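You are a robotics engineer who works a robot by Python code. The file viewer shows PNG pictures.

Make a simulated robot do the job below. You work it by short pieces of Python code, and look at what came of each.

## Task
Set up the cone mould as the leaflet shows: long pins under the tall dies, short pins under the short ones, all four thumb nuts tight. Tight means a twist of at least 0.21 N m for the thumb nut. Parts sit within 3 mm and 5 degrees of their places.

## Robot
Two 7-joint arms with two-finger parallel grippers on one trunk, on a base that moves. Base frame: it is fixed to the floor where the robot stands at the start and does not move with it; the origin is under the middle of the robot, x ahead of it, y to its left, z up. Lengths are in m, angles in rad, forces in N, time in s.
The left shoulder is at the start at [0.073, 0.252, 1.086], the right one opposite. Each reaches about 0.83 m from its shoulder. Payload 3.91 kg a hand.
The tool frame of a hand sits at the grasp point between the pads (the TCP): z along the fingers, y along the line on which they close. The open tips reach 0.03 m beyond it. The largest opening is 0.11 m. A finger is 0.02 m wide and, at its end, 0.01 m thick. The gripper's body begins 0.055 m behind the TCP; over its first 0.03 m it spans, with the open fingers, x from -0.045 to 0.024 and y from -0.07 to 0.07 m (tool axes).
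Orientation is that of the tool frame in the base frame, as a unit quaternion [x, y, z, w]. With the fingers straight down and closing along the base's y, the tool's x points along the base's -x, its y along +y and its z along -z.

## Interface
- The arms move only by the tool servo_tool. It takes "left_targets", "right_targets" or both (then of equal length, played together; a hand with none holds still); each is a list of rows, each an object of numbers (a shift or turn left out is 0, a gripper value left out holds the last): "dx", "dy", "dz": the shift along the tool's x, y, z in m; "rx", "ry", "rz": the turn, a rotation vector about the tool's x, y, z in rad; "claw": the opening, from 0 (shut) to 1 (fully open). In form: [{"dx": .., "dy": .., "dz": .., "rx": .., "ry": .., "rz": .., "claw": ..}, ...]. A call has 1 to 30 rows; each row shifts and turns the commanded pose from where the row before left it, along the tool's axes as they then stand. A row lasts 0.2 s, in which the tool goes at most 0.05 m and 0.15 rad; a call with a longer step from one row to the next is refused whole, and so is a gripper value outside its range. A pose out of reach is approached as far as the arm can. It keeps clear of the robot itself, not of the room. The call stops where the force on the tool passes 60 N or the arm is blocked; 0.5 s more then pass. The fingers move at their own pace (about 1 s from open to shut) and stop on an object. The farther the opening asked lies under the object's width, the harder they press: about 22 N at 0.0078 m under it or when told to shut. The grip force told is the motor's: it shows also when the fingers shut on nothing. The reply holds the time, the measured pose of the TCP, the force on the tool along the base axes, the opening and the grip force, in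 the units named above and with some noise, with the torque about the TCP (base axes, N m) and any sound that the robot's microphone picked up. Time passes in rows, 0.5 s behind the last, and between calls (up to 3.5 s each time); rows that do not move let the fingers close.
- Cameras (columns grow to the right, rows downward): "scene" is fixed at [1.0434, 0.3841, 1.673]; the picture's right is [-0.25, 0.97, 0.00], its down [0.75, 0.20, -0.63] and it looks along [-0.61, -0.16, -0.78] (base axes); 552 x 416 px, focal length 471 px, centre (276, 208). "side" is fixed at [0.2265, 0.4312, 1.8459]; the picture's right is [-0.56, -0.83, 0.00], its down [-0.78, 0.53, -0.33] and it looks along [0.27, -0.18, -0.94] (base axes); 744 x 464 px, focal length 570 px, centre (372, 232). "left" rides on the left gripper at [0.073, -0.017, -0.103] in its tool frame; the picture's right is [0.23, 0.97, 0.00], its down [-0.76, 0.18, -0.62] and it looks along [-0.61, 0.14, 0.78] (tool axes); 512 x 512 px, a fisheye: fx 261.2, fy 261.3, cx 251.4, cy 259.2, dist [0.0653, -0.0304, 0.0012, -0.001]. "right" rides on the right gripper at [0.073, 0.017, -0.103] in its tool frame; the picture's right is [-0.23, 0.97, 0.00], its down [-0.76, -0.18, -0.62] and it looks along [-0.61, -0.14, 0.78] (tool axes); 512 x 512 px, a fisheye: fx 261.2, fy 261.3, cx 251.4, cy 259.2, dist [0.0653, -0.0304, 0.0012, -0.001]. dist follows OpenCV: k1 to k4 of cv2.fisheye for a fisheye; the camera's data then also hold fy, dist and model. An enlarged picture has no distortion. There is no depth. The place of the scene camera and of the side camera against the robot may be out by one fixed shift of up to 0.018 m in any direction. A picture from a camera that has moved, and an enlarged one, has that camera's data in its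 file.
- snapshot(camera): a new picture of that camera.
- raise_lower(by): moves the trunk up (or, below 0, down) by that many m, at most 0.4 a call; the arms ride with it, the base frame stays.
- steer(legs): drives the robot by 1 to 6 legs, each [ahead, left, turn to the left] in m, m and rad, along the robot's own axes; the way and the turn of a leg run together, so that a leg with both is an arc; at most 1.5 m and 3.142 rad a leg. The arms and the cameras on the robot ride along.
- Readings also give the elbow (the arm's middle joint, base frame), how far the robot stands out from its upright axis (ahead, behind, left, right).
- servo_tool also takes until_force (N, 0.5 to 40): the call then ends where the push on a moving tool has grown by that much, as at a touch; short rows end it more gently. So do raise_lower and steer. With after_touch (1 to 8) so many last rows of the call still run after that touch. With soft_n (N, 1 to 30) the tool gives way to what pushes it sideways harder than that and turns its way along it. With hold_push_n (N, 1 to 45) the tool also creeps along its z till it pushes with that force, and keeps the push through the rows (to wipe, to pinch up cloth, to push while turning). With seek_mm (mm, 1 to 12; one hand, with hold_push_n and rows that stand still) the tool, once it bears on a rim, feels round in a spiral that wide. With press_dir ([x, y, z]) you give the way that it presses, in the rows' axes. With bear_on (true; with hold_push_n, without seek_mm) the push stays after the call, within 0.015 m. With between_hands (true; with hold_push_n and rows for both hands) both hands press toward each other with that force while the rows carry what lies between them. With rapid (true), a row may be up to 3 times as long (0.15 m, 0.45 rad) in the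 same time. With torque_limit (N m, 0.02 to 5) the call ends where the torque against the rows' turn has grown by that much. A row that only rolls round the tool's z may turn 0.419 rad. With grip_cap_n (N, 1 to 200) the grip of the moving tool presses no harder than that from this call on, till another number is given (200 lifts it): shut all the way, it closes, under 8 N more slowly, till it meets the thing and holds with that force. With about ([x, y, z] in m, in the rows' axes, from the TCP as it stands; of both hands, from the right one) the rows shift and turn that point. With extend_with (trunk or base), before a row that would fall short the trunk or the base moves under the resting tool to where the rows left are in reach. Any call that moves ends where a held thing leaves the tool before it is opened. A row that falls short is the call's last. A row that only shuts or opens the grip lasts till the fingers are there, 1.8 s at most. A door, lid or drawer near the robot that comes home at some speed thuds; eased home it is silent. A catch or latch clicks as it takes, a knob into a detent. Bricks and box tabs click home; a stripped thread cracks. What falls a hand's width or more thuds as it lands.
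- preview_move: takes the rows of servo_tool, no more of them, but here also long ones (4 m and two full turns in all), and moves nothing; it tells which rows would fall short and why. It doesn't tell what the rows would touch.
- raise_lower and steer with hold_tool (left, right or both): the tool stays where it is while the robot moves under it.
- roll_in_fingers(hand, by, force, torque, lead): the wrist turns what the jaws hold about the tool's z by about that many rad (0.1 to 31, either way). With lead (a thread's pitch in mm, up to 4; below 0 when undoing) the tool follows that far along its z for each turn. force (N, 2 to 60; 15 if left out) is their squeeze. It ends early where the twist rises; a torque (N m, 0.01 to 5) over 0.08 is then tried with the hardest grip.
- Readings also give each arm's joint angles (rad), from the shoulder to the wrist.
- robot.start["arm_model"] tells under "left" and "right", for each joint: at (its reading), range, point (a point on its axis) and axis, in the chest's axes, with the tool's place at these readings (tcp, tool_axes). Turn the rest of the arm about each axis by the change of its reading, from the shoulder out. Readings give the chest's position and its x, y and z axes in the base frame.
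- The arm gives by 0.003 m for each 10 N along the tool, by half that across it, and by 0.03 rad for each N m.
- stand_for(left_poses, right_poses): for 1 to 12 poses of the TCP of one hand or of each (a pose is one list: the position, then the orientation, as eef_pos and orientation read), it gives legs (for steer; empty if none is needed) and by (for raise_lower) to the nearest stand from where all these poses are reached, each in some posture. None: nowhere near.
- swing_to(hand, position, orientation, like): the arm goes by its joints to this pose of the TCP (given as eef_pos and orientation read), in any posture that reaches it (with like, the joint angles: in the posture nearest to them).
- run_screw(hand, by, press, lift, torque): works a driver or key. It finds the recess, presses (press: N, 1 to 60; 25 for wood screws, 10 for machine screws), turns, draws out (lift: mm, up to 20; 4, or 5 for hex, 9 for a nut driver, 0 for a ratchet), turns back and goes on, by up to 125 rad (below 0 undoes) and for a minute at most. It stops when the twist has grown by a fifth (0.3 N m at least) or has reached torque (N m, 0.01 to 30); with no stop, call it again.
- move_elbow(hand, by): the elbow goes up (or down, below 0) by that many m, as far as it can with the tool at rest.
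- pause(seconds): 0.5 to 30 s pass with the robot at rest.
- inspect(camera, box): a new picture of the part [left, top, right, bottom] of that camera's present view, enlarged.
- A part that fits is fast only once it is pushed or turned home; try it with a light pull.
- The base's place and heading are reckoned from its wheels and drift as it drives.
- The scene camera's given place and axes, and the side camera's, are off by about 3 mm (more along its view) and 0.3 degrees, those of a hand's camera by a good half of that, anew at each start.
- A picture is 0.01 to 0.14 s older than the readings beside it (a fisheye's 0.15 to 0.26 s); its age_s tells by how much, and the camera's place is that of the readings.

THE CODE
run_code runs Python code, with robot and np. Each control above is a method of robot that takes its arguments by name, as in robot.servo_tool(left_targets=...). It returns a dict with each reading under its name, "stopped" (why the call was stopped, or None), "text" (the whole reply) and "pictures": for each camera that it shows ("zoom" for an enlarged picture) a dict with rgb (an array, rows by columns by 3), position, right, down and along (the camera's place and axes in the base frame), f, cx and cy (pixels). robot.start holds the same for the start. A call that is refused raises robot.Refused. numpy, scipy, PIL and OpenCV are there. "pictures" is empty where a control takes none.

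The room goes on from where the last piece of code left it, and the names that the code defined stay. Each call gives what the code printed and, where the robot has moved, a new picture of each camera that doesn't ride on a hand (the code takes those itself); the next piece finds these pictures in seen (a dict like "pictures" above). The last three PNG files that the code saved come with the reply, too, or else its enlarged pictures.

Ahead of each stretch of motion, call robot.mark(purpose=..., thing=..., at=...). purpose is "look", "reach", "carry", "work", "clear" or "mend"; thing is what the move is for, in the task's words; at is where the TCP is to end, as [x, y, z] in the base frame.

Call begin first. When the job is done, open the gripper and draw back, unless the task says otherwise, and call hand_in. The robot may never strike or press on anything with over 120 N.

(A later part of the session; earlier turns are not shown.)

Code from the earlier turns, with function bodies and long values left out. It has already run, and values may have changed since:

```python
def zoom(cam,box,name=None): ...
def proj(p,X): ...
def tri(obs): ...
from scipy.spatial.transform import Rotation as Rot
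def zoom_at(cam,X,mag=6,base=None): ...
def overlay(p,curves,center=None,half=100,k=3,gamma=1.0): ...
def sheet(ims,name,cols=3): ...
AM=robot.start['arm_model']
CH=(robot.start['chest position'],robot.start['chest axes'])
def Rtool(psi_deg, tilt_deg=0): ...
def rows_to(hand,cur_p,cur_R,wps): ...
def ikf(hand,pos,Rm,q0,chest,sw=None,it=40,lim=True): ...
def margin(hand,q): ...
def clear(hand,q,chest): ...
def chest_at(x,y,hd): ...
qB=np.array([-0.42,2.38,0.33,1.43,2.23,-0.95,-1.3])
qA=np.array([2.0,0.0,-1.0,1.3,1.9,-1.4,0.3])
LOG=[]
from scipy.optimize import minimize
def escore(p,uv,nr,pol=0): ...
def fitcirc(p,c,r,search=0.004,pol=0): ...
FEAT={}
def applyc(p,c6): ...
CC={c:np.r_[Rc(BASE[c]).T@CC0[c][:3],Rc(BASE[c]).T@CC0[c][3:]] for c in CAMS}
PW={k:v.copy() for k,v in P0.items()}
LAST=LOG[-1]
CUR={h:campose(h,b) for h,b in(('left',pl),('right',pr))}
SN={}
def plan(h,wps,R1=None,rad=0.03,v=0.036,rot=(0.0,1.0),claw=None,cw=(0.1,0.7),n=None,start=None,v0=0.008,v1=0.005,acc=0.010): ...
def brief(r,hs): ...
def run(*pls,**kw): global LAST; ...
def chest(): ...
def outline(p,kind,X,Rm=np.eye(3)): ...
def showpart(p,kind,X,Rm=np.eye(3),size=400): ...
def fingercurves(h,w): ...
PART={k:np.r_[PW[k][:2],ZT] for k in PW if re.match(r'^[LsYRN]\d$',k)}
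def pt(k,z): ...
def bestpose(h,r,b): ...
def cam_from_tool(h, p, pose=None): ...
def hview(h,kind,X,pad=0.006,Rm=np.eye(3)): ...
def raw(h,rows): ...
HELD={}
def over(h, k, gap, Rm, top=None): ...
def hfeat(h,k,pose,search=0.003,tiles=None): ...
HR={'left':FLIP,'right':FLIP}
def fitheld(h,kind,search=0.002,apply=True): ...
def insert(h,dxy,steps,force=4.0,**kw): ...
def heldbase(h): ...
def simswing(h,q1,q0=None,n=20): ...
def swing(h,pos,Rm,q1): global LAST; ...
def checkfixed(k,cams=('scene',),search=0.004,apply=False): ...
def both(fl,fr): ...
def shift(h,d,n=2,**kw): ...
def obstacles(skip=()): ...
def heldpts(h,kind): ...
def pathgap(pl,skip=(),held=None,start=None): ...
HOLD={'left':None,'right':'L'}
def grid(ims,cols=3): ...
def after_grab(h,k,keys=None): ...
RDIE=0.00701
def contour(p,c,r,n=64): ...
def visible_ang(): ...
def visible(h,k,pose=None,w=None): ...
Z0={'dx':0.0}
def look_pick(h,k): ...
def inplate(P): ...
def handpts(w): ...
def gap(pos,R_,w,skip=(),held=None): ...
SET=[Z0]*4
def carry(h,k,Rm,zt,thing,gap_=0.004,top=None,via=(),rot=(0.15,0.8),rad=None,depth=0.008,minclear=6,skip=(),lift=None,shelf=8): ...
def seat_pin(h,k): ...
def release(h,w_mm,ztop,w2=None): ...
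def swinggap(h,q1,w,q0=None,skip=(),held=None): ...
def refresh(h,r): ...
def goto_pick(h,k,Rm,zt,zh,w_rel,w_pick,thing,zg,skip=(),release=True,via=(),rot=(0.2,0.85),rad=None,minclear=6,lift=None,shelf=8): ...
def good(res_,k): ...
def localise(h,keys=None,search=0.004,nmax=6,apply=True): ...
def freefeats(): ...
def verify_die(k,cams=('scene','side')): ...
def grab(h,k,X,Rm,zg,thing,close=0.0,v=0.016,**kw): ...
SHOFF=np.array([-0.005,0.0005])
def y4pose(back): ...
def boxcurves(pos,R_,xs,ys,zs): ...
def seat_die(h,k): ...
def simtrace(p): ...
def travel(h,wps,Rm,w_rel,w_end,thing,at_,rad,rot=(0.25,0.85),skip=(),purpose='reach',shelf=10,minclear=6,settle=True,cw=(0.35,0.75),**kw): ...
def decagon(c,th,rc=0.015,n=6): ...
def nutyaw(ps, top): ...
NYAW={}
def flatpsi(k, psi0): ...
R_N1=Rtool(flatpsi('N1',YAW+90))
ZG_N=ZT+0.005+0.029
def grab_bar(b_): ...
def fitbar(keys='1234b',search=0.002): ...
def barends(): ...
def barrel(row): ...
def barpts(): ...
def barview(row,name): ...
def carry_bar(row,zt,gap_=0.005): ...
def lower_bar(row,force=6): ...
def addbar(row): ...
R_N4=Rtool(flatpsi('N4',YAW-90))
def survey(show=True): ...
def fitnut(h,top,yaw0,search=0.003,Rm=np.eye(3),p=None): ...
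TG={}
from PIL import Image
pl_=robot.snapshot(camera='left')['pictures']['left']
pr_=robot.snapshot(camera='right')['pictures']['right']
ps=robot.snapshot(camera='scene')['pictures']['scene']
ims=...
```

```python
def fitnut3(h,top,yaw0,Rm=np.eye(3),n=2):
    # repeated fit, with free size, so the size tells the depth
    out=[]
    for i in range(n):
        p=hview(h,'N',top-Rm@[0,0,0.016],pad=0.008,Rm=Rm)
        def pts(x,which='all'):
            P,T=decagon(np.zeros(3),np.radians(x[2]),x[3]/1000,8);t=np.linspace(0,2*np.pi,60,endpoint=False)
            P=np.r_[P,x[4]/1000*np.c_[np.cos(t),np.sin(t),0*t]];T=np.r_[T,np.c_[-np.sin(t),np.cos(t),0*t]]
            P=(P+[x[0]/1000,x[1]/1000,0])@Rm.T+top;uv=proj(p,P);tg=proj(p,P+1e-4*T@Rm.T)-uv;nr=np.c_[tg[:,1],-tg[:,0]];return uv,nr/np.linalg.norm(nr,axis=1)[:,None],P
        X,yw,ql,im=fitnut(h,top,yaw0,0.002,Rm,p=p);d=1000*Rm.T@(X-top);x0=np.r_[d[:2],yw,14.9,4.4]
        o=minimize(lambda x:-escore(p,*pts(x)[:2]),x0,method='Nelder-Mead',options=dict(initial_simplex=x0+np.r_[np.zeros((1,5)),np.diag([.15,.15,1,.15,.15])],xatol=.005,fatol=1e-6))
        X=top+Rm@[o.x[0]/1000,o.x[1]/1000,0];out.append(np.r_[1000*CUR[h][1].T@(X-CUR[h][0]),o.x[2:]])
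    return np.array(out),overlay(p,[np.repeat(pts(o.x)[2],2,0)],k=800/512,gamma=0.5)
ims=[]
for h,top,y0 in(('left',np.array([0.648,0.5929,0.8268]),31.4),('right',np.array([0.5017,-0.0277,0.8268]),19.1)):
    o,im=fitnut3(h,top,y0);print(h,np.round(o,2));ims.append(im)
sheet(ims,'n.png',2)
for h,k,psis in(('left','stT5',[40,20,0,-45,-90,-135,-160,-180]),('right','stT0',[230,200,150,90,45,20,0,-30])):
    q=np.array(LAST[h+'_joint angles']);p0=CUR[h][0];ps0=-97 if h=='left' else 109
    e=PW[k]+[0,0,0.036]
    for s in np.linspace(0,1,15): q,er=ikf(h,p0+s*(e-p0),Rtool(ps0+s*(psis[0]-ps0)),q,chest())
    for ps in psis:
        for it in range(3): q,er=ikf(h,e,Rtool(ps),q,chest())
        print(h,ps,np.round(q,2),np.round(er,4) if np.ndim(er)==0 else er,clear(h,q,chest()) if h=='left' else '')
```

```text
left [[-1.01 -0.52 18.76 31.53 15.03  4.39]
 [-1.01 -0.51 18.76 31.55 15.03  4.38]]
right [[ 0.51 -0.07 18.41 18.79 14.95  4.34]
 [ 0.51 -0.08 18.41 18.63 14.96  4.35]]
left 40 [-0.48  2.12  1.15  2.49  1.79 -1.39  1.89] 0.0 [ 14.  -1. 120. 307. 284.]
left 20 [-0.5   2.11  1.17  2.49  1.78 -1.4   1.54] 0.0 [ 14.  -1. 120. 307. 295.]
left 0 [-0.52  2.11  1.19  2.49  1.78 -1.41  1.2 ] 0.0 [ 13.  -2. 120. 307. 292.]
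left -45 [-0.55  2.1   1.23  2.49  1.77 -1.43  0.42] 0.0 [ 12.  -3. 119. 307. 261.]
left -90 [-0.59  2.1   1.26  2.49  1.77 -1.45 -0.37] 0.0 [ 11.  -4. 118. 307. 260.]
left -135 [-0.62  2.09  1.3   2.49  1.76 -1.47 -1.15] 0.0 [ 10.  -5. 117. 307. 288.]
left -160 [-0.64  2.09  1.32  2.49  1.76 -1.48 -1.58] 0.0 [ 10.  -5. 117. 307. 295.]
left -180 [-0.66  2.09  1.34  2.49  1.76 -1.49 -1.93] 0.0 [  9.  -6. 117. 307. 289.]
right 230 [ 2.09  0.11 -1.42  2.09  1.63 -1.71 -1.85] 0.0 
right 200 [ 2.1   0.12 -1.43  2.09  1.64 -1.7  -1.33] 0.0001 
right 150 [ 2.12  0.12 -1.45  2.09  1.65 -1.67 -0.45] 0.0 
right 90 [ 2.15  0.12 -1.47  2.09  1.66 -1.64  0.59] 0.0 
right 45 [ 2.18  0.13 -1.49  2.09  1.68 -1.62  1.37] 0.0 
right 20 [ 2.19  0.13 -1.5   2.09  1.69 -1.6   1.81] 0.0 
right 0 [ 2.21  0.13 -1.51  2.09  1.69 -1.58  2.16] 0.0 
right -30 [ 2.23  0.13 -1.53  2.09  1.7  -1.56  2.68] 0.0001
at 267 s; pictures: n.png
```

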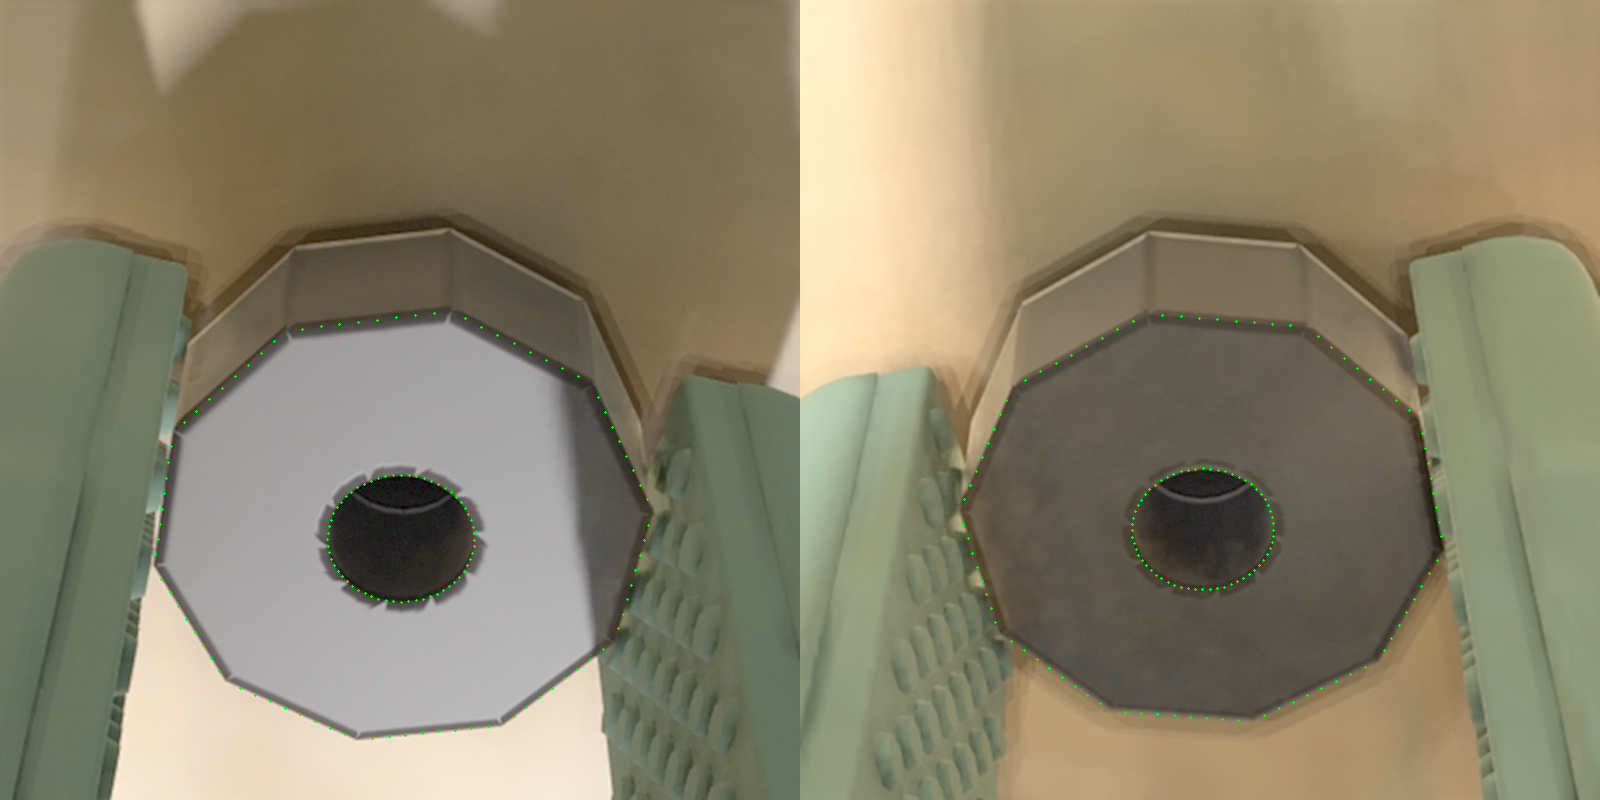

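```python
last=None
for r in LOG:
    p=np.array(r['left_eef_pos'])
    if p[0]<0.50 and p[1]<0.36:
        s=(np.round(p,3).tolist(),np.round(r['left_joint angles'],2).tolist(),np.round(r['left_elbow'],3).tolist(),clear('left',np.array(r['left_joint angles']),(r['chest position'],r['chest axes']))[:2],r['time_s'],r['robot x, y, heading'])
        if last is None or np.linalg.norm(p-last)>0.012 or True: print(*s)
        last=p
```

```text
[0.388, 0.326, 1.104] [0.49, 2.44, 0.27, 2.05, 2.44, -1.33, 0.52] [0.113, 0.461, 1.344] [82. 67.] 1.2 [-0.0017, -0.0016, 0.005]
[0.408, 0.23, 0.873] [-0.48, 2.38, 0.88, 2.49, 1.59, -1.09, -0.06] [0.33, 0.496, 1.205] [68. 53.] 13.3 [0.1207, -0.0197, 0.195]
[0.409, 0.235, 0.866] [-0.5, 2.38, 0.86, 2.49, 1.57, -1.08, -0.07] [0.334, 0.497, 1.201] [67. 52.] 14.8 [0.1208, -0.0197, 0.195]
[0.409, 0.232, 0.858] [-0.52, 2.4, 0.85, 2.48, 1.54, -1.06, -0.05] [0.339, 0.492, 1.197] [71. 56.] 17.6 [0.1207, -0.0197, 0.195]
[0.41, 0.232, 0.951] [-0.3, 2.33, 1.0, 2.47, 1.89, -1.2, -0.2] [0.294, 0.499, 1.24] [59. 44.] 19.6 [0.1207, -0.0197, 0.195]
[0.471, 0.24, 0.872] [-0.55, 2.4, 0.95, 2.28, 1.66, -1.13, -0.24] [0.344, 0.493, 1.19] [73. 58.] 65.2 [0.1207, -0.0197, 0.195]
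[0.47, 0.238, 0.862] [-0.57, 2.42, 0.93, 2.28, 1.63, -1.11, -0.22] [0.352, 0.492, 1.186] [78. 63.] 68.2 [0.1207, -0.0197, 0.195]
[0.47, 0.237, 0.936] [-0.41, 2.39, 1.02, 2.27, 1.86, -1.22, -0.31] [0.324, 0.489, 1.223] [71. 56.] 70.1 [0.1207, -0.0197, 0.195]
[0.409, 0.231, 0.898] [-0.36, 2.4, 0.85, 2.49, 1.71, -1.06, -0.12] [0.317, 0.493, 1.233] [73. 58.] 133.3 [0.1207, -0.0197, 0.195]
[0.41, 0.233, 0.894] [-0.37, 2.4, 0.85, 2.49, 1.7, -1.06, -0.12] [0.317, 0.488, 1.231] [74. 59.] 134.4 [0.1207, -0.0197, 0.195]
[0.412, 0.231, 0.881] [-0.46, 2.38, 0.88, 2.48, 1.63, -1.09, -0.09] [0.329, 0.494, 1.208] [67. 52.] 137.4 [0.1207, -0.0197, 0.195]
[0.41, 0.234, 0.961] [-0.26, 2.33, 1.0, 2.46, 1.94, -1.22, -0.23] [0.286, 0.5, 1.248] [58. 43.] 139.4 [0.1207, -0.0197, 0.195]
[0.421, 0.232, 0.99] [-0.23, 2.33, 1.06, 2.4, 2.03, -1.28, -0.28] [0.281, 0.499, 1.254] [59. 44.] 140.4 [0.1207, -0.0197, 0.195]
[0.469, 0.232, 0.897] [-0.63, 2.52, 1.1, 2.25, 1.68, -1.41, -0.13] [0.376, 0.465, 1.191] [108.  93.] 179.3 [0.1207, -0.0197, 0.195]
[0.469, 0.235, 0.887] [-0.71, 2.49, 1.14, 2.25, 1.62, -1.44, -0.12] [0.378, 0.473, 1.171] [104.  89.] 180.6 [0.1207, -0.0197, 0.195]
[0.472, 0.235, 0.871] [-0.73, 2.5, 1.11, 2.24, 1.58, -1.42, -0.12] [0.38, 0.47, 1.165] [107.  92.] 183.4 [0.1207, -0.0197, 0.195]
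[0.479, 0.179, 0.916] [-0.66, 2.52, 1.24, 2.22, 1.76, -1.31, -0.13] [0.381, 0.463, 1.178] [112.  97.] 235.3 [0.1207, -0.0197, 0.195]
[0.479, 0.177, 0.888] [-0.72, 2.53, 1.21, 2.23, 1.66, -1.27, -0.09] [0.39, 0.46, 1.165] [117. 102.] 239.7 [0.1207, -0.0197, 0.195]
[0.417, 0.172, 0.932] [-0.62, 2.49, 1.31, 2.43, 1.79, -1.33, 0.05] [0.372, 0.469, 1.191] [103.  88.] 250.6 [0.1207, -0.0197, 0.195]
[0.419, 0.17, 0.918] [-0.67, 2.49, 1.29, 2.42, 1.74, -1.32, 0.06] [0.377, 0.469, 1.18] [103.  88.] 253.2 [0.1207, -0.0197, 0.195]
[0.418, 0.17, 0.914] [-0.66, 2.55, 1.27, 2.41, 1.73, -1.35, 0.1] [0.388, 0.454, 1.19] [121. 106.] 255.4 [0.1207, -0.0197, 0.195]
[0.416, 0.17, 0.905] [-0.67, 2.56, 1.25, 2.42, 1.7, -1.33, 0.12] [0.389, 0.455, 1.181] [122. 107.] 258.2 [0.1207, -0.0197, 0.195]
at 267 s; pictures: none, as the robot has not moved
```

```python
print(CH,qB,qA,SHOFF,{k:np.round(v,3) for k,v in PART.items()})
print(np.round(AM['left']['range'],2),np.round(AM['right']['range'],2))
print(chest(),chest_at(0.1207,-0.0197,11.17))
def table_(hand,X,ch,Rm,sws):
    q=qB if hand=='left' else qA;out=[]
    for sw in sws:
        q1,e=ikf(hand,X,Rm,q,ch,sw,it=25,lim=False)
        if e<1e-3:
            q=q1;out.append('%d: q2 %.2f q4 %.2f m %.2f c %d'%(sw,q[1],q[3],margin(hand,q)[:6].min(),clear(hand,q,ch).min()))
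    return ' | '.join(out)
for st in[(0.09,-0.10,2),(0.12,-0.13,6),(0.11,-0.10,5),(0.12,-0.09,8)]:
    ch=chest_at(*st);print('== stand',st)
    for k,z in(('stT5',0.93),('stS5',0.912),('stS0',0.912)):
        print(' L',k,table_('left',np.r_[PW[k][:2],z],ch,Rtool(-90),(90,75,60,45,30)))
    for k in('N3','N2'):
        print(' L',k,table_('left',np.r_[PART[k][:2],0.845],ch,Rtool(-90),(90,75,60,45,30,20)))
    for k,z in(('stT0',0.93),('stS0',0.912)):
        print(' R',k,table_('right',np.r_[PW[k][:2],z],ch,Rtool(90),(-105,-90,-75,-60)))
```

```text
([0.0562, 0.0002, 1.0966], [[0.8595, 0.0, -0.5112], [0.0, 1.0, 0.0], [0.5112, 0.0, 0.8595]]) [-0.42  2.38  0.33  1.43  2.23 -0.95 -1.3 ] [ 2.   0.  -1.   1.3  1.9 -1.4  0.3] [-0.005   0.0005] {'N1': array([ 0.502, -0.027,  0.811]), 'N2': array([0.486, 0.666, 0.811]), 'N3': array([0.593, 0.539, 0.811]), 'N4': array([0.65 , 0.594, 0.811])}
[[-1.15  2.97]
 [-0.4   2.57]
 [-2.57  2.57]
 [ 0.03  2.51]
 [-2.86  2.86]
 [-2.01  2.01]
 [-3.    3.  ]] [[-1.15  2.97]
 [-0.4   2.57]
 [-2.57  2.57]
 [ 0.03  2.51]
 [-2.86  2.86]
 [-2.01  2.01]
 [-3.    3.  ]]
([0.1781, -0.0068, 1.0962], [[0.8435, 0.1642, -0.5115], [-0.1911, 0.9816, 0.0], [0.502, 0.0977, 0.8593]]) (array([ 0.1758, -0.0086,  1.0966]), array([[ 0.8432,  0.1665, -0.5112],
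       [-0.1937,  0.9811,  0.    ],
       [ 0.5015,  0.099 ,  0.8595]]))
== stand (0.09, -0.1, 2)
 L stT5 90: q2 1.63 q4 2.44 m 0.08 c 47 | 75: q2 1.86 q4 2.44 m 0.08 c 59 | 60: q2 2.10 q4 2.44 m 0.08 c 89 | 45: q2 2.33 q4 2.44 m 0.08 c 135 | 30: q2 2.57 q4 2.44 m -0.00 c 193
 L stS5 90: q2 1.75 q4 2.24 m 0.25 c 58 | 75: q2 1.88 q4 2.24 m 0.27 c 68 | 60: q2 2.09 q4 2.24 m 0.27 c 95 | 45: q2 2.32 q4 2.24 m 0.25 c 138 | 30: q2 2.54 q4 2.24 m 0.02 c 193
 L stS0 90: q2 2.36 q4 2.21 m 0.15 c 186 | 75: q2 2.40 q4 2.21 m 0.17 c 192 | 60: q2 2.50 q4 2.21 m 0.06 c 214 | 45: q2 2.66 q4 2.21 m -0.09 c 252 | 30: q2 2.84 q4 2.21 m -0.27 c 304
 L N3 90: q2 1.96 q4 1.04 m -0.09 c 89 | 75: q2 1.98 q4 1.04 m 0.23 c 91 | 60: q2 2.05 q4 1.04 m 0.48 c 100 | 45: q2 2.15 q4 1.04 m 0.41 c 115 | 30: q2 2.28 q4 1.04 m 0.29 c 137 | 20: q2 2.36 q4 1.04 m 0.14 c 154
 L N2 90: q2 1.80 q4 0.82 m -0.23 c 10 | 75: q2 1.80 q4 0.82 m 0.21 c 11 | 60: q2 1.86 q4 0.82 m 0.52 c 17 | 45: q2 1.95 q4 0.82 m 0.58 c 27 | 30: q2 2.05 q4 0.82 m 0.31 c 40 | 20: q2 2.12 q4 0.82 m 0.12 c 49
 R stT0 -105: q2 -0.26 q4 1.58 m 0.14 c 506 | -90: q2 -0.24 q4 1.58 m 0.16 c 506 | -75: q2 -0.24 q4 1.58 m 0.16 c 506 | -60: q2 -0.27 q4 1.58 m 0.13 c 506
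 R stS0 -105: q2 -0.26 q4 1.38 m 0.14 c 513 | -90: q2 -0.24 q4 1.38 m 0.16 c 513 | -75: q2 -0.25 q4 1.38 m 0.15 c 513 | -60: q2 -0.29 q4 1.38 m 0.11 c 513
== stand (0.12, -0.13, 6)
 L stT5 90: q2 1.62 q4 2.43 m 0.08 c 69 | 75: q2 1.86 q4 2.43 m 0.08 c 82 | 60: q2 2.09 q4 2.43 m 0.08 c 112 | 45: q2 2.33 q4 2.43 m 0.08 c 156 | 30: q2 2.56 q4 2.43 m 0.01 c 212
 L stS5 90: q2 1.73 q4 2.24 m 0.27 c 77 | 75: q2 1.87 q4 2.24 m 0.27 c 87 | 60: q2 2.08 q4 2.24 m 0.27 c 114 | 45: q2 2.31 q4 2.24 m 0.26 c 156 | 30: q2 2.54 q4 2.24 m 0.03 c 209
 L stS0 90: q2 2.33 q4 2.28 m 0.15 c 185 | 75: q2 2.37 q4 2.28 m 0.20 c 192 | 60: q2 2.48 q4 2.28 m 0.09 c 217 | 45: q2 2.64 q4 2.28 m -0.07 c 257 | 30: q2 2.83 q4 2.28 m -0.26 c 311
 L N3 90: q2 2.02 q4 0.97 m -0.06 c 113 | 75: q2 2.03 q4 0.97 m 0.20 c 115 | 60: q2 2.09 q4 0.97 m 0.42 c 123 | 45: q2 2.19 q4 0.97 m 0.38 c 137 | 30: q2 2.30 q4 0.97 m 0.26 c 156 | 20: q2 2.38 q4 0.97 m 0.13 c 172
 L N2 90: q2 1.92 q4 0.63 m -0.11 c 30 | 75: q2 1.92 q4 0.63 m 0.11 c 31 | 60: q2 1.96 q4 0.63 m 0.30 c 35 | 45: q2 2.02 q4 0.63 m 0.43 c 42 | 30: q2 2.09 q4 0.63 m 0.28 c 51 | 20: q2 2.14 q4 0.63 m 0.10 c 58
 R stT0 -105: q2 -0.30 q4 1.58 m 0.10 c 506 | -90: q2 -0.27 q4 1.58 m 0.13 c 506 | -75: q2 -0.27 q4 1.58 m 0.13 c 506 | -60: q2 -0.30 q4 1.58 m 0.10 c 506
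 R stS0 -105: q2 -0.27 q4 1.42 m 0.13 c 513 | -90: q2 -0.26 q4 1.42 m 0.15 c 513 | -75: q2 -0.26 q4 1.42 m 0.14 c 513 | -60: q2 -0.30 q4 1.42 m 0.10 c 513
== stand (0.11, -0.1, 5)
 L stT5 90: q2 1.66 q4 2.46 m 0.05 c 44 | 75: q2 1.87 q4 2.46 m 0.05 c 56 | 60: q2 2.10 q4 2.46 m 0.05 c 86 | 45: q2 2.34 q4 2.46 m 0.05 c 132 | 30: q2 2.58 q4 2.46 m -0.01 c 191
 L stS5 90: q2 1.79 q4 2.27 m 0.23 c 55 | 75: q2 1.91 q4 2.27 m 0.25 c 65 | 60: q2 2.11 q4 2.27 m 0.25 c 92 | 45: q2 2.33 q4 2.27 m 0.23 c 135 | 30: q2 2.56 q4 2.27 m 0.00 c 191
 L stS0 90: q2 2.42 q4 2.24 m 0.15 c 186 | 75: q2 2.45 q4 2.24 m 0.12 c 192 | 60: q2 2.55 q4 2.24 m 0.02 c 214 | 45: q2 2.70 q4 2.24 m -0.13 c 251 | 30: q2 2.87 q4 2.24 m -0.31 c 303
 L N3 90: q2 1.99 q4 1.09 m -0.07 c 82 | 75: q2 2.00 q4 1.09 m 0.24 c 84 | 60: q2 2.08 q4 1.09 m 0.48 c 93 | 45: q2 2.19 q4 1.09 m 0.38 c 110 | 30: q2 2.31 q4 1.09 m 0.25 c 132 | 20: q2 2.40 q4 1.09 m 0.15 c 151
 L N2 90: q2 1.82 q4 0.87 m -0.20 c 6 | 75: q2 1.82 q4 0.87 m 0.23 c 8 | 60: q2 1.89 q4 0.87 m 0.53 c 14 | 45: q2 1.98 q4 0.87 m 0.58 c 25 | 30: q2 2.09 q4 0.87 m 0.31 c 38 | 20: q2 2.16 q4 0.87 m 0.12 c 49
 R stT0 -105: q2 -0.22 q4 1.67 m 0.18 c 506 | -90: q2 -0.20 q4 1.67 m 0.20 c 506 | -75: q2 -0.20 q4 1.67 m 0.20 c 506 | -60: q2 -0.23 q4 1.67 m 0.17 c 506
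 R stS0 -105: q2 -0.20 q4 1.50 m 0.20 c 513 | -90: q2 -0.18 q4 1.50 m 0.22 c 513 | -75: q2 -0.19 q4 1.50 m 0.21 c 513 | -60: q2 -0.23 q4 1.50 m 0.17 c 513
== stand (0.12, -0.09, 8)
 L stT5 90: q2 1.75 q4 2.47 m 0.05 c 34 | 75: q2 1.90 q4 2.47 m 0.05 c 46 | 60: q2 2.12 q4 2.47 m 0.05 c 77 | 45: q2 2.36 q4 2.47 m 0.05 c 123 | 30: q2 2.60 q4 2.47 m -0.03 c 182
 L stS5 90: q2 1.88 q4 2.27 m 0.20 c 47 | 75: q2 1.97 q4 2.27 m 0.24 c 56 | 60: q2 2.16 q4 2.27 m 0.24 c 84 | 45: q2 2.37 q4 2.27 m 0.19 c 127 | 30: q2 2.60 q4 2.27 m -0.03 c 183
 L stS0 90: q2 2.51 q4 2.21 m 0.05 c 187 | 75: q2 2.54 q4 2.21 m 0.03 c 193 | 60: q2 2.63 q4 2.21 m -0.06 c 213 | 45: q2 2.76 q4 2.21 m -0.20 c 249 | 30: q2 2.93 q4 2.21 m -0.37 c 299
 L N3 90: q2 2.04 q4 1.13 m -0.05 c 69 | 75: q2 2.06 q4 1.13 m 0.24 c 72 | 60: q2 2.13 q4 1.13 m 0.43 c 82 | 45: q2 2.24 q4 1.13 m 0.32 c 99 | 30: q2 2.37 q4 1.13 m 0.19 c 123 | 20: q2 2.46 q4 1.13 m 0.10 c 143
 L N2 90: q2 1.85 q4 0.95 m -0.17 c -2 | 75: q2 1.86 q4 0.95 m 0.24 c 0 | 60: q2 1.93 q4 0.95 m 0.53 c 6 | 45: q2 2.03 q4 0.95 m 0.53 c 18 | 30: q2 2.14 q4 0.95 m 0.33 c 33 | 20: q2 2.22 q4 0.95 m 0.13 c 45
 R stT0 -105: q2 -0.15 q4 1.78 m 0.18 c 506 | -90: q2 -0.12 q4 1.78 m 0.28 c 506 | -75: q2 -0.13 q4 1.78 m 0.28 c 506 | -60: q2 -0.16 q4 1.78 m 0.24 c 506
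 R stS0 -105: q2 -0.11 q4 1.63 m 0.22 c 513 | -90: q2 -0.09 q4 1.63 m 0.31 c 513 | -75: q2 -0.10 q4 1.63 m 0.30 c 513 | -60: q2 -0.14 q4 1.63 m 0.26 c 513
at 267 s; pictures: none, as the robot has not moved
```

```python
def emul(st):
    c0=chest();c1=chest_at(*st);c1=(c1[0]+np.array(c0[0])-chest_at(0.1207,-0.0197,11.17)[0],c1[1])
    R0=np.array(c0[1]).T;R1=np.array(c1[1]).T;Rr=R0@R1.T
    return lambda X,Rm:(np.array(c0[0])+Rr@(np.array(X)-c1[0]),Rr@Rm)
for st in[(0.10,-0.125,5),(0.10,-0.11,5),(0.105,-0.115,7),(0.09,-0.10,2)]:
    f=emul(st);ch=chest_at(*st);print('== stand',st)
    for k,z in(('stT0',0.92),('stS0',0.902)):
        wps=[(CUR['right'][0]+[0,0,0.11],CUR['right'][1])]+[f(np.r_[PW[k][:2],z],Rtool(ps)) for ps in(200,150,100,50,10)]
        t=robot.preview_move(right_targets=rows_to('right',*CUR['right'],wps))['text'];print(' R',k,t[:300])
    print(' L N2',table_('left',np.r_[PART['N2'][:2],0.845],ch,Rtool(-90),(75,60,45,30)))
    print(' L stT5',table_('left',np.r_[PW['stT5'][:2],0.93],ch,Rtool(-90),(75,60,45)))
    print(' L stS0',table_('left',np.r_[PW['stS0'][:2],0.91],ch,Rtool(-90),(90,75,60)))
a=zoom('side',[380,130,744,464],'a.png');b=zoom('scene',[90,90,330,270],'b.png')
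```

```text
== stand (0.1, -0.125, 5)
 R stT0 every row is in reach
 R stS0 every row is in reach
 L N2 75: q2 1.96 q4 0.56 m 0.09 c 33 | 60: q2 1.99 q4 0.56 m 0.25 c 36 | 45: q2 2.04 q4 0.56 m 0.36 c 42 | 30: q2 2.10 q4 0.56 m 0.28 c 50
 L stT5 75: q2 1.86 q4 2.39 m 0.12 c 78 | 60: q2 2.09 q4 2.39 m 0.12 c 107 | 45: q2 2.33 q4 2.39 m 0.12 c 152
 L stS0 90: q2 2.35 q4 2.22 m 0.15 c 186 | 75: q2 2.38 q4 2.22 m 0.18 c 193 | 60: q2 2.49 q4 2.22 m 0.08 c 217
== stand (0.1, -0.11, 5)
 R stT0 every row is in reach
 R stS0 every row is in reach
 L N2 75: q2 1.89 q4 0.73 m 0.15 c 18 | 60: q2 1.94 q4 0.73 m 0.38 c 23 | 45: q2 2.01 q4 0.73 m 0.51 c 32 | 30: q2 2.10 q4 0.73 m 0.29 c 43
 L stT5 75: q2 1.86 q4 2.42 m 0.10 c 65 | 60: q2 2.10 q4 2.42 m 0.10 c 95 | 45: q2 2.33 q4 2.42 m 0.10 c 140
 L stS0 90: q2 2.39 q4 2.21 m 0.15 c 185 | 75: q2 2.43 q4 2.21 m 0.14 c 192 | 60: q2 2.53 q4 2.21 m 0.04 c 215
== stand (0.105, -0.115, 7)
 R stT0 every row is in reach
 R stS0 every row is in reach
 L N2 75: q2 1.96 q4 0.67 m 0.13 c 22 | 60: q2 2.00 q4 0.67 m 0.31 c 27 | 45: q2 2.06 q4 0.67 m 0.43 c 35 | 30: q2 2.14 q4 0.67 m 0.29 c 45
 L stT5 75: q2 1.87 q4 2.40 m 0.11 c 68 | 60: q2 2.10 q4 2.40 m 0.11 c 98 | 45: q2 2.34 q4 2.40 m 0.11 c 143
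 L stS0 90: q2 2.42 q4 2.20 m 0.14 c 185 | 75: q2 2.45 q4 2.20 m 0.11 c 192 | 60: q2 2.55 q4 2.20 m 0.01 c 216
== stand (0.09, -0.1, 2)
 R stT0 every row is in reach
 R stS0 every row is in reach
 L N2 75: q2 1.80 q4 0.82 m 0.21 c 11 | 60: q2 1.86 q4 0.82 m 0.52 c 17 | 45: q2 1.95 q4 0.82 m 0.58 c 27 | 30: q2 2.05 q4 0.82 m 0.31 c 40
 L stT5 75: q2 1.86 q4 2.44 m 0.08 c 59 | 60: q2 2.10 q4 2.44 m 0.08 c 89 | 45: q2 2.33 q4 2.44 m 0.08 c 135
 L stS0 90: q2 2.36 q4 2.21 m 0.15 c 186 | 75: q2 2.40 q4 2.21 m 0.17 c 192 | 60: q2 2.50 q4 2.21 m 0.06 c 214
at 267 s; pictures: scene, side, a.png, b.png
```

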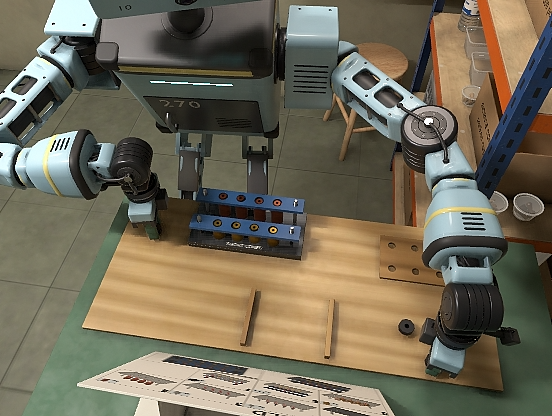

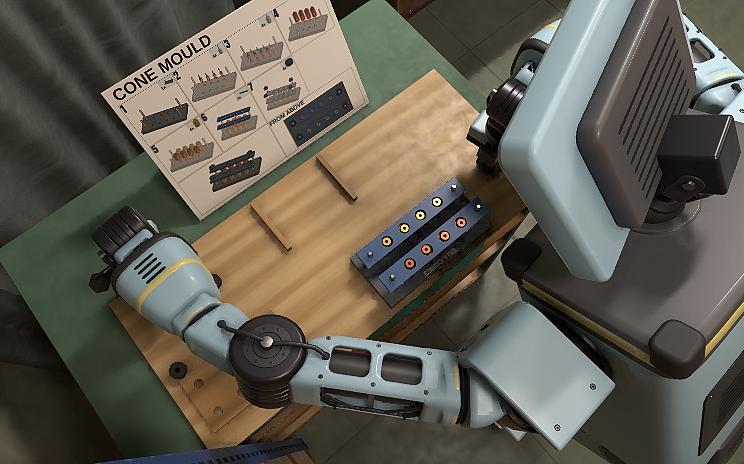

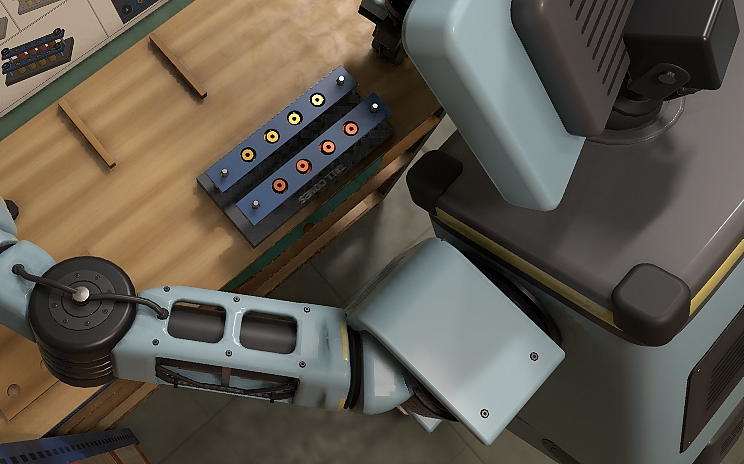

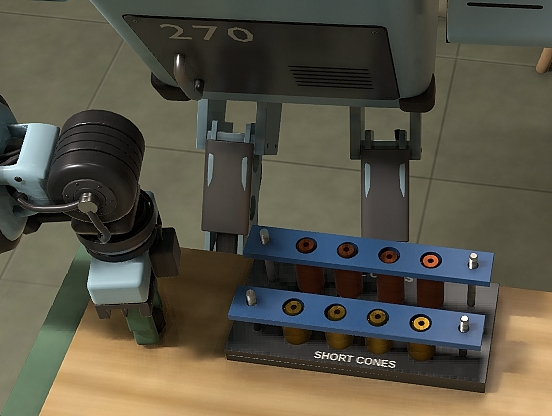

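```python
HOLD['left']='N';HOLD['right']='N';HELD['left']=np.array([-0.0009,-0.00045,0.0346]);HELD['right']=np.array([0.0004,-0.00007,0.0345])
for h in HOLD: HR[h]=CUR[h][1].T.copy()
PART.pop('N1');PART.pop('N4')
pL=CUR['left'][0];pR=CUR['right'][0]
R_T0=Rtool(200);eR=np.r_[PW['stT0'][:2],0.9027+0.04+0.0345]
plR=plan('right',[np.r_[pR[:2],eR[2]-0.01],eR],R_T0,rad=0.06,rot=(0.15,1.0))
plL=plan('left',[np.r_[pL[:2],0.92],[0.585,0.50,0.965]],Rtool(-55),rad=0.05,rot=(0.25,1.0),n=len(plR['rows']))
print(len(plR['rows']),pathgap(plR,held=heldpts('right','N')),pathgap(plL,held=heldpts('left','N')),simtrace(plL))
print(robot.preview_move(left_targets=plL['rows'],right_targets=plR['rows'])['text'])
print(max(np.linalg.norm([r_['dx'],r_['dy'],r_['dz']]) for r_ in plL['rows']+plR['rows']))
```

```text
17 (38.4, 'stT0') (47.3, 'N3') ('51/2.36 51/2.36 50/2.36 49/2.35 46/2.34 40/2.32 31/2.29 24/2.25 18/2.22 13/2.20 10/2.18 7/2.16 5/2.15 3/2.14 2/2.14 2/2.13 1/2.13', array([-0.6 ,  2.13,  1.15,  1.49,  1.8 , -1.54, -0.73]))
every row is in reach
0.021691843244733933
at 267 s; pictures: scene, side
```

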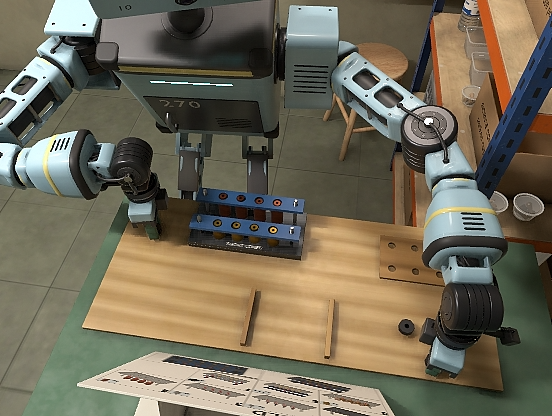

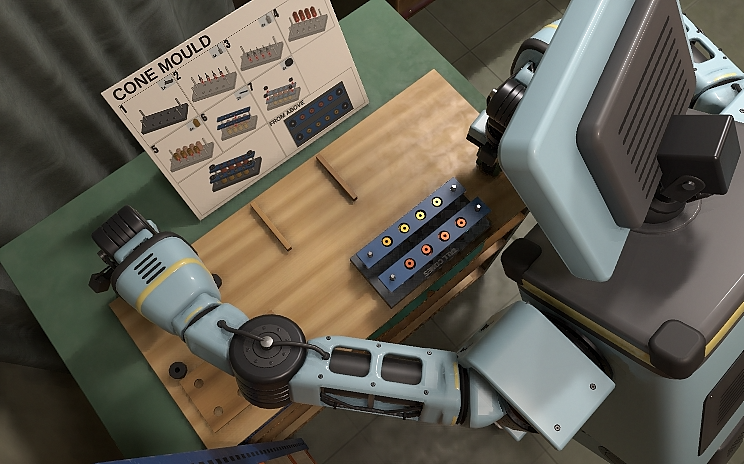

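```python
ST1=(0.1207,-0.0197,11.17);ST2=(0.10,-0.123,5.5)
def ride(X,Rm,s,a=ST1,b=ST2):
    Rz=Rot.from_euler('z',s*(b[2]-a[2]),degrees=True).as_matrix();o=np.r_[a[:2],0];return o+s*(np.r_[b[:2],0]-o)+Rz@(X-o),Rz@Rm
for e,ps in(([0.645,0.59,0.90],-60),([0.635,0.56,0.90],-60),([0.63,0.54,0.90],-60),([0.63,0.56,0.91],-30),([0.635,0.55,0.905],-20)):
    plL=plan('left',[np.r_[pL[:2],0.885],e],Rtool(ps),rad=0.03,rot=(0.25,1.0),n=17)
    print(e,ps,pathgap(plL,held=heldpts('left','N')),simtrace(plL)[0][-24:],[gap(*ride(np.array(e),Rtool(ps),s),0.029,held=heldpts('left','N')) for s in(0.3,0.6,1.0)],ride(np.array(e),Rtool(ps),1)[0])
```

```text
[0.645, 0.59, 0.9] -60 (47.3, 'N3')  45/2.34 44/2.34 44/2.34 [(49.5, 'N3'), (50.4, 'leaflet'), (43.8, 'leaflet')] [0.682  0.4319 0.9   ]
[0.635, 0.56, 0.9] -60 (41.8, 'N3')  30/2.28 29/2.28 29/2.28 [(48.7, 'N3'), (63.4, 'leaflet'), (57.7, 'leaflet')] [0.6691 0.4031 0.9   ]
[0.63, 0.54, 0.9] -60 (37.5, 'N3')  25/2.26 25/2.26 24/2.26 [(53.6, 'N3'), (70.5, 'leaflet'), (65.6, 'leaflet')] [0.6621 0.3836 0.9   ]
[0.63, 0.56, 0.91] -30 (45.7, 'N3')  27/2.27 26/2.27 26/2.26 [(54.9, 'N3'), (75.4, 'leaflet'), (69.3, 'leaflet')] [0.6641 0.4035 0.91  ]
[0.635, 0.55, 0.905] -20 (43.5, 'N3')  30/2.28 30/2.28 30/2.28 [(56.1, 'N3'), (72.4, 'leaflet'), (66.5, 'leaflet')] [0.6681 0.3931 0.905 ]
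at 267 s; pictures: none, as the robot has not moved
```

```python
plL=plan('left',[np.r_[pL[:2],0.885],[0.638,0.57,0.905]],Rtool(-50),rad=0.03,rot=(0.25,1.0),n=17)
print(pathgap(plL,held=heldpts('left','N')),simtrace(plL)[0])
robot.mark(purpose='carry',thing='thumb nuts',at=[float(x) for x in eR])
r=run(plL,plR)
d=Rot.from_euler('z',-ST1[2],degrees=True).as_matrix()@np.r_[np.array(ST2[:2])-ST1[:2],0];th=np.radians(ST2[2]-ST1[2])
# an arc: the leg is along the robot's own axes, so allow for half the turn
leg=Rot.from_euler('z',-th/2).as_matrix()@d;print(d,leg,th)
```

```text
(46.5, 'N3') 52/2.36 51/2.36 51/2.36 50/2.36 49/2.36 48/2.35 46/2.35 44/2.34 42/2.33 40/2.32 38/2.32 37/2.31 36/2.31 35/2.30 34/2.30 33/2.30 33/2.30
left tcp [0.6391 0.5693 0.9046] rd [0.6406 0.5682 0.9051] psi -50.22 z [0.0017 0.0005] F [-0.3, 0.5, 0.5] w 0.029 g 22.3 q [-0.83  2.29  1.2   1.    1.8  -1.46 -0.96]
  elbow [0.3369, 0.5153, 1.1227] clear [ 49.  34.  93. 268. 228.]
right tcp [0.4262 0.0716 0.9766] rd [0.4281 0.0713 0.9763] psi -160.06 z [ 0.0024 -0.0017] F [0.0, -1.1, -0.6] w 0.029 g 21.6 q [ 2.19  0.12 -1.38  2.06  1.74 -1.71 -1.33]
  t 270.9 stopped None ["left joints allow a turn about the tool's z of: [1.92, -4.014]", "right joints allow a turn about the tool's z of: [4.712, -1.571]"]
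[-0.0403 -0.0973  0.    ] [-0.0355 -0.0992  0.    ] -0.09896016858807849
at 271 s; pictures: scene, side
```

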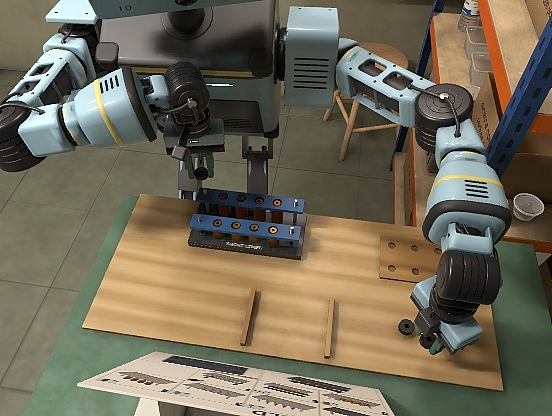

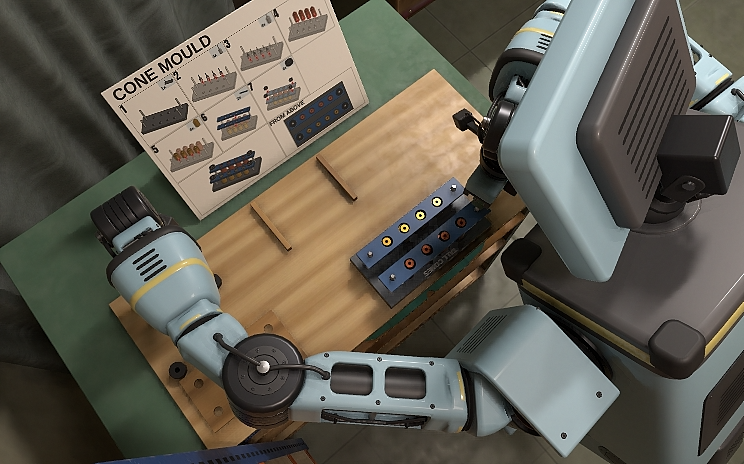

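```python
print(freefeats());print([k for k in freefeats() if visible('right',k)])
print({k:(np.round(PW[k],4).tolist(),FEAT[k]) for k in freefeats() if k[0] in 'EsB'})
ims=localise('right',nmax=10);print(CUR['right'][0])
sheet(ims,'loc.png',5);Image.fromarray(SN['right']['rgb']).resize((1024,1024)).save('r.png')
```

```text
['N2', 'N3', 'W11', 'W12', 'W13', 'W14', 'W21', 'W22', 'W23', 'W24', 'stT0', 'stS0', 'stT5', 'stS5', 'ET3', 'ET4', 'ET2', 'ET1', 'ES4', 'ES3', 'ES2', 'ES1']
['stS0', 'stT5', 'stS5', 'ET3', 'ET4', 'ET2', 'ET1', 'ES4', 'ES3', 'ES2', 'ES1']
{'stT0': ([0.4268, 0.0726, 0.9027], (0.003, 0)), 'stS0': ([0.4865, 0.0793, 0.8845], (0.003, 0)), 'stT5': ([0.4047, 0.2714, 0.9027], (0.003, 0)), 'stS5': ([0.4643, 0.2781, 0.8845], (0.003, 0)), 'ET3': ([0.415, 0.1928, 0.8885], (0.00701, 0)), 'ET4': ([0.4099, 0.2317, 0.8885], (0.00701, 0)), 'ET2': ([0.4173, 0.1507, 0.8885], (0.00701, 0)), 'ET1': ([0.4214, 0.1119, 0.8885], (0.00701, 0)), 'ES4': ([0.4699, 0.239, 0.8705], (0.00701, 0)), 'ES3': ([0.473, 0.198, 0.8705], (0.00701, 0)), 'ES2': ([0.4776, 0.1601, 0.8705], (0.00701, 0)), 'ES1': ([0.4829, 0.1192, 0.8705], (0.00701, 0))}
  loc right [-0.64 -0.16  1.8 ] [0.5 0.1 1.5] {'stS0': 0.07, 'ET1': 0.05, 'ES1': 0.04, 'ET2': 0.04, 'ES2': 0.0, 'ET3': 0.02, 'ES3': 0.02, 'ET4': 0.05, 'ES4': 0.15, 'stT5': 0.06} dropped []
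[0.4256 0.0714 0.9784]
at 271 s; pictures: loc.png, r.png
```

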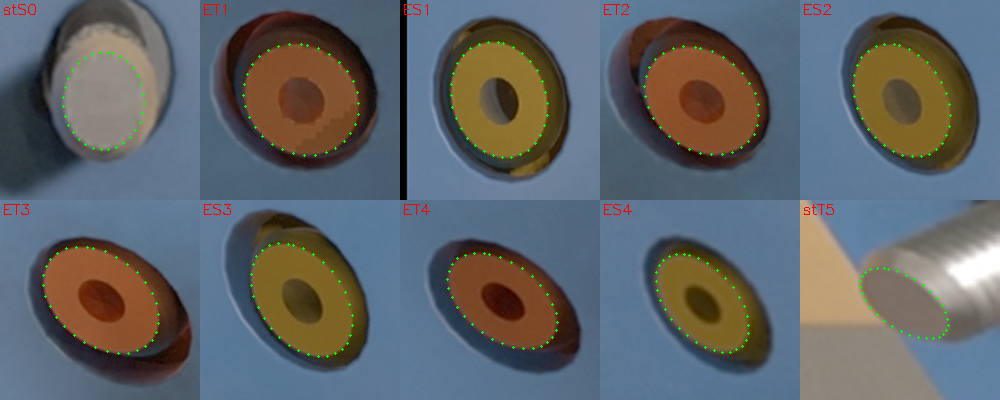

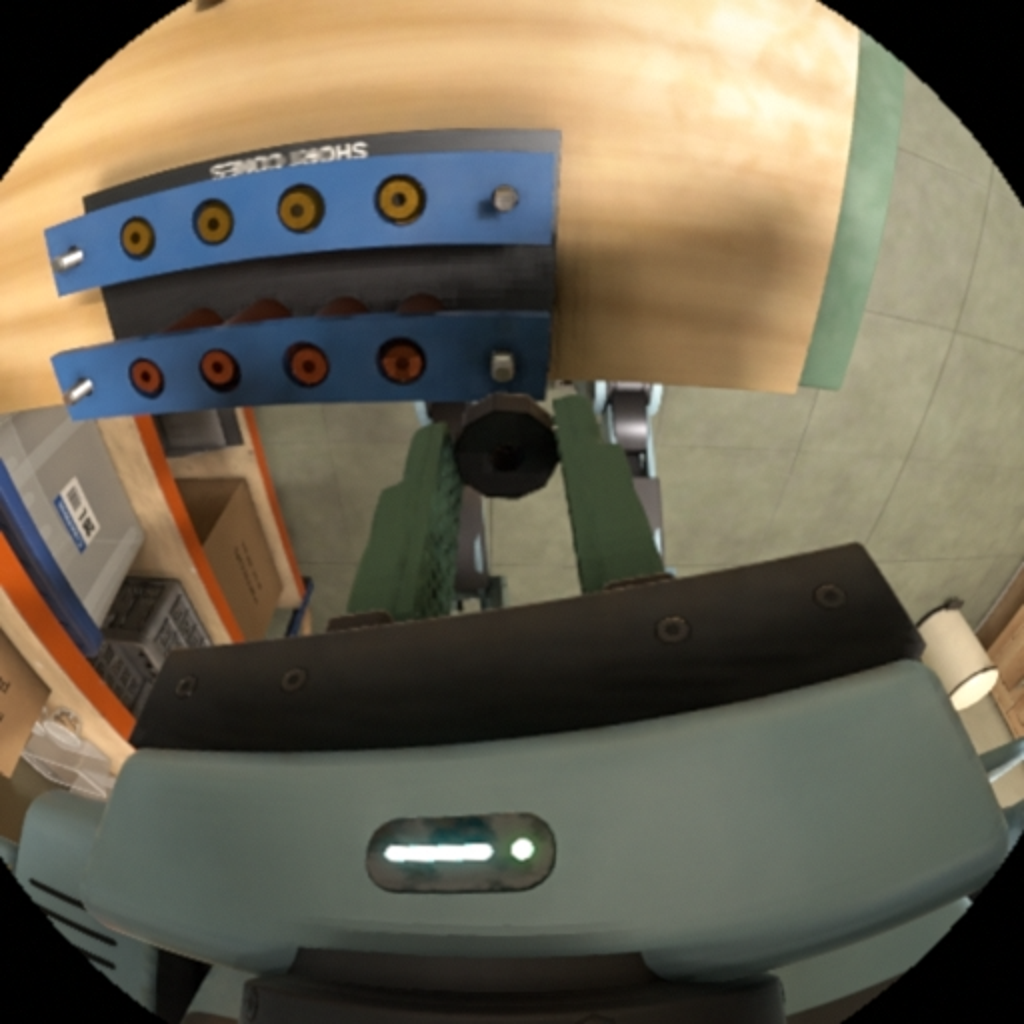

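```python
REF_R=CUR['right'];odo0=LAST['robot x, y, heading']
robot.mark(purpose='carry',thing='thumb nuts',at=[float(x) for x in eR])
r=robot.steer(legs=[[float(leg[0]),float(leg[1]),float(th)]],hold_tool='right');LAST=r;print(r['text'])
for h in('left','right'): refresh(h,r)
brief(r,['left','right'])
```

```text
time_s: 273.5
left_eef_pos: [0.6728, 0.4331, 0.9043]
left_orientation: [0.466, 0.885, 0.001, 0.001]
left_contact_force: [0.1, -0.4, 0.2]
left_torque: [-0.03, 0.05, 0.0]
left_gripper_width: 0.029
left_finger_force: 22.3
left_joint angles: [-0.829, 2.292, 1.203, 1.0, 1.799, -1.463, -0.956]
left_elbow: [0.367, 0.4096, 1.1196]
right_eef_pos: [0.4286, 0.0712, 0.9766]
right_orientation: [0.985, 0.17, 0.004, -0.002]
right_contact_force: [-0.3, 0.3, -0.4]
right_torque: [-0.01, 0.01, 0.0]
right_gripper_width: 0.029
right_finger_force: 22.2
right_joint angles: [2.222, -0.195, -1.412, 1.637, 1.682, -1.698, -1.532]
right_elbow: [0.5119, -0.2216, 1.1242]
trunk travel left (down, up): [-0.347, 0.167]
robot x, y, heading: [0.1048, -0.1067, 0.098]
stands out: [0.68, 0.307, 0.56, 0.316]
chest position: [0.1623, -0.0997, 1.0927]
chest axes: [[0.8535, 0.086, -0.514], [-0.1004, 0.995, -0.0003], [0.5113, 0.0518, 0.8578]]
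cut short: leg 1
left tcp [0.6724 0.4328 0.9036] rd [0.6728 0.4331 0.9043] psi -55.53 z [ 0.0013 -0.    ] F [0.1, -0.4, 0.2] w 0.029 g 22.3 q [-0.83  2.29  1.2   1.    1.8  -1.46 -0.96]
  elbow [0.367, 0.4096, 1.1196] clear [161. 146. 199. 347. 300.]
right tcp [0.4268 0.0712 0.9766] rd [0.4286 0.0712 0.9766] psi -160.52 z [0.0067 0.0042] F [-0.3, 0.3, -0.4] w 0.029 g 22.2 q [ 2.22 -0.2  -1.41  1.64  1.68 -1.7  -1.53]
  t 273.5 stopped None ['cut short: leg 1']
at 273 s; pictures: scene, side
```

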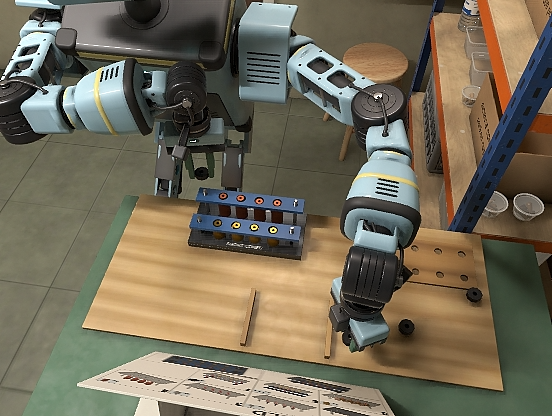

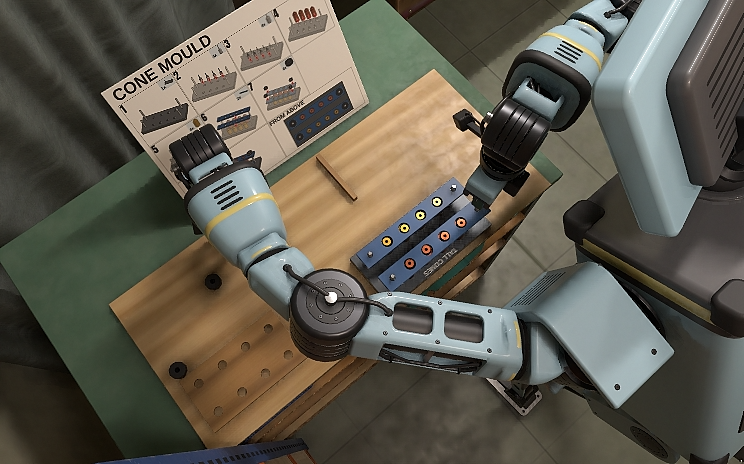

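```python
c0=CUR['right'];ims=localise('right',nmax=10,search=0.012);print(CUR['right'][0],CUR['right'][0]-c0[0])
c1=CUR['left'];print([k for k in freefeats() if visible('left',k)]);ims+=localise('left',nmax=10,search=0.012);print(CUR['left'][0],CUR['left'][0]-c1[0])
sheet(ims,'loc.png',7)
wps=[(np.r_[PW['stT0'][:2],z],Rtool(ps)) for z,ps in((0.94,200),(0.935,150),(0.93,100),(0.925,50),(0.922,10))]
print(robot.preview_move(right_targets=rows_to('right',*CUR['right'],wps))['text'])
```

```text
loc right [-1.99  0.09  1.07] [ 0.9 -0.3  3.7] {'ET1': 0.13, 'ES1': 0.15, 'ET2': 0.1, 'ES2': 0.09, 'ET3': 0.09, 'ES3': 0.02, 'ET4': 0.15, 'ES4': 0.11, 'stT5': 0.15} dropped ['stS0']
[0.4248 0.0713 0.9777] [-0.002   0.0001  0.0011]
[]
[0.6724 0.4328 0.9036] [0. 0. 0.]
every row is in reach
at 273 s; pictures: scene, side, loc.png
```

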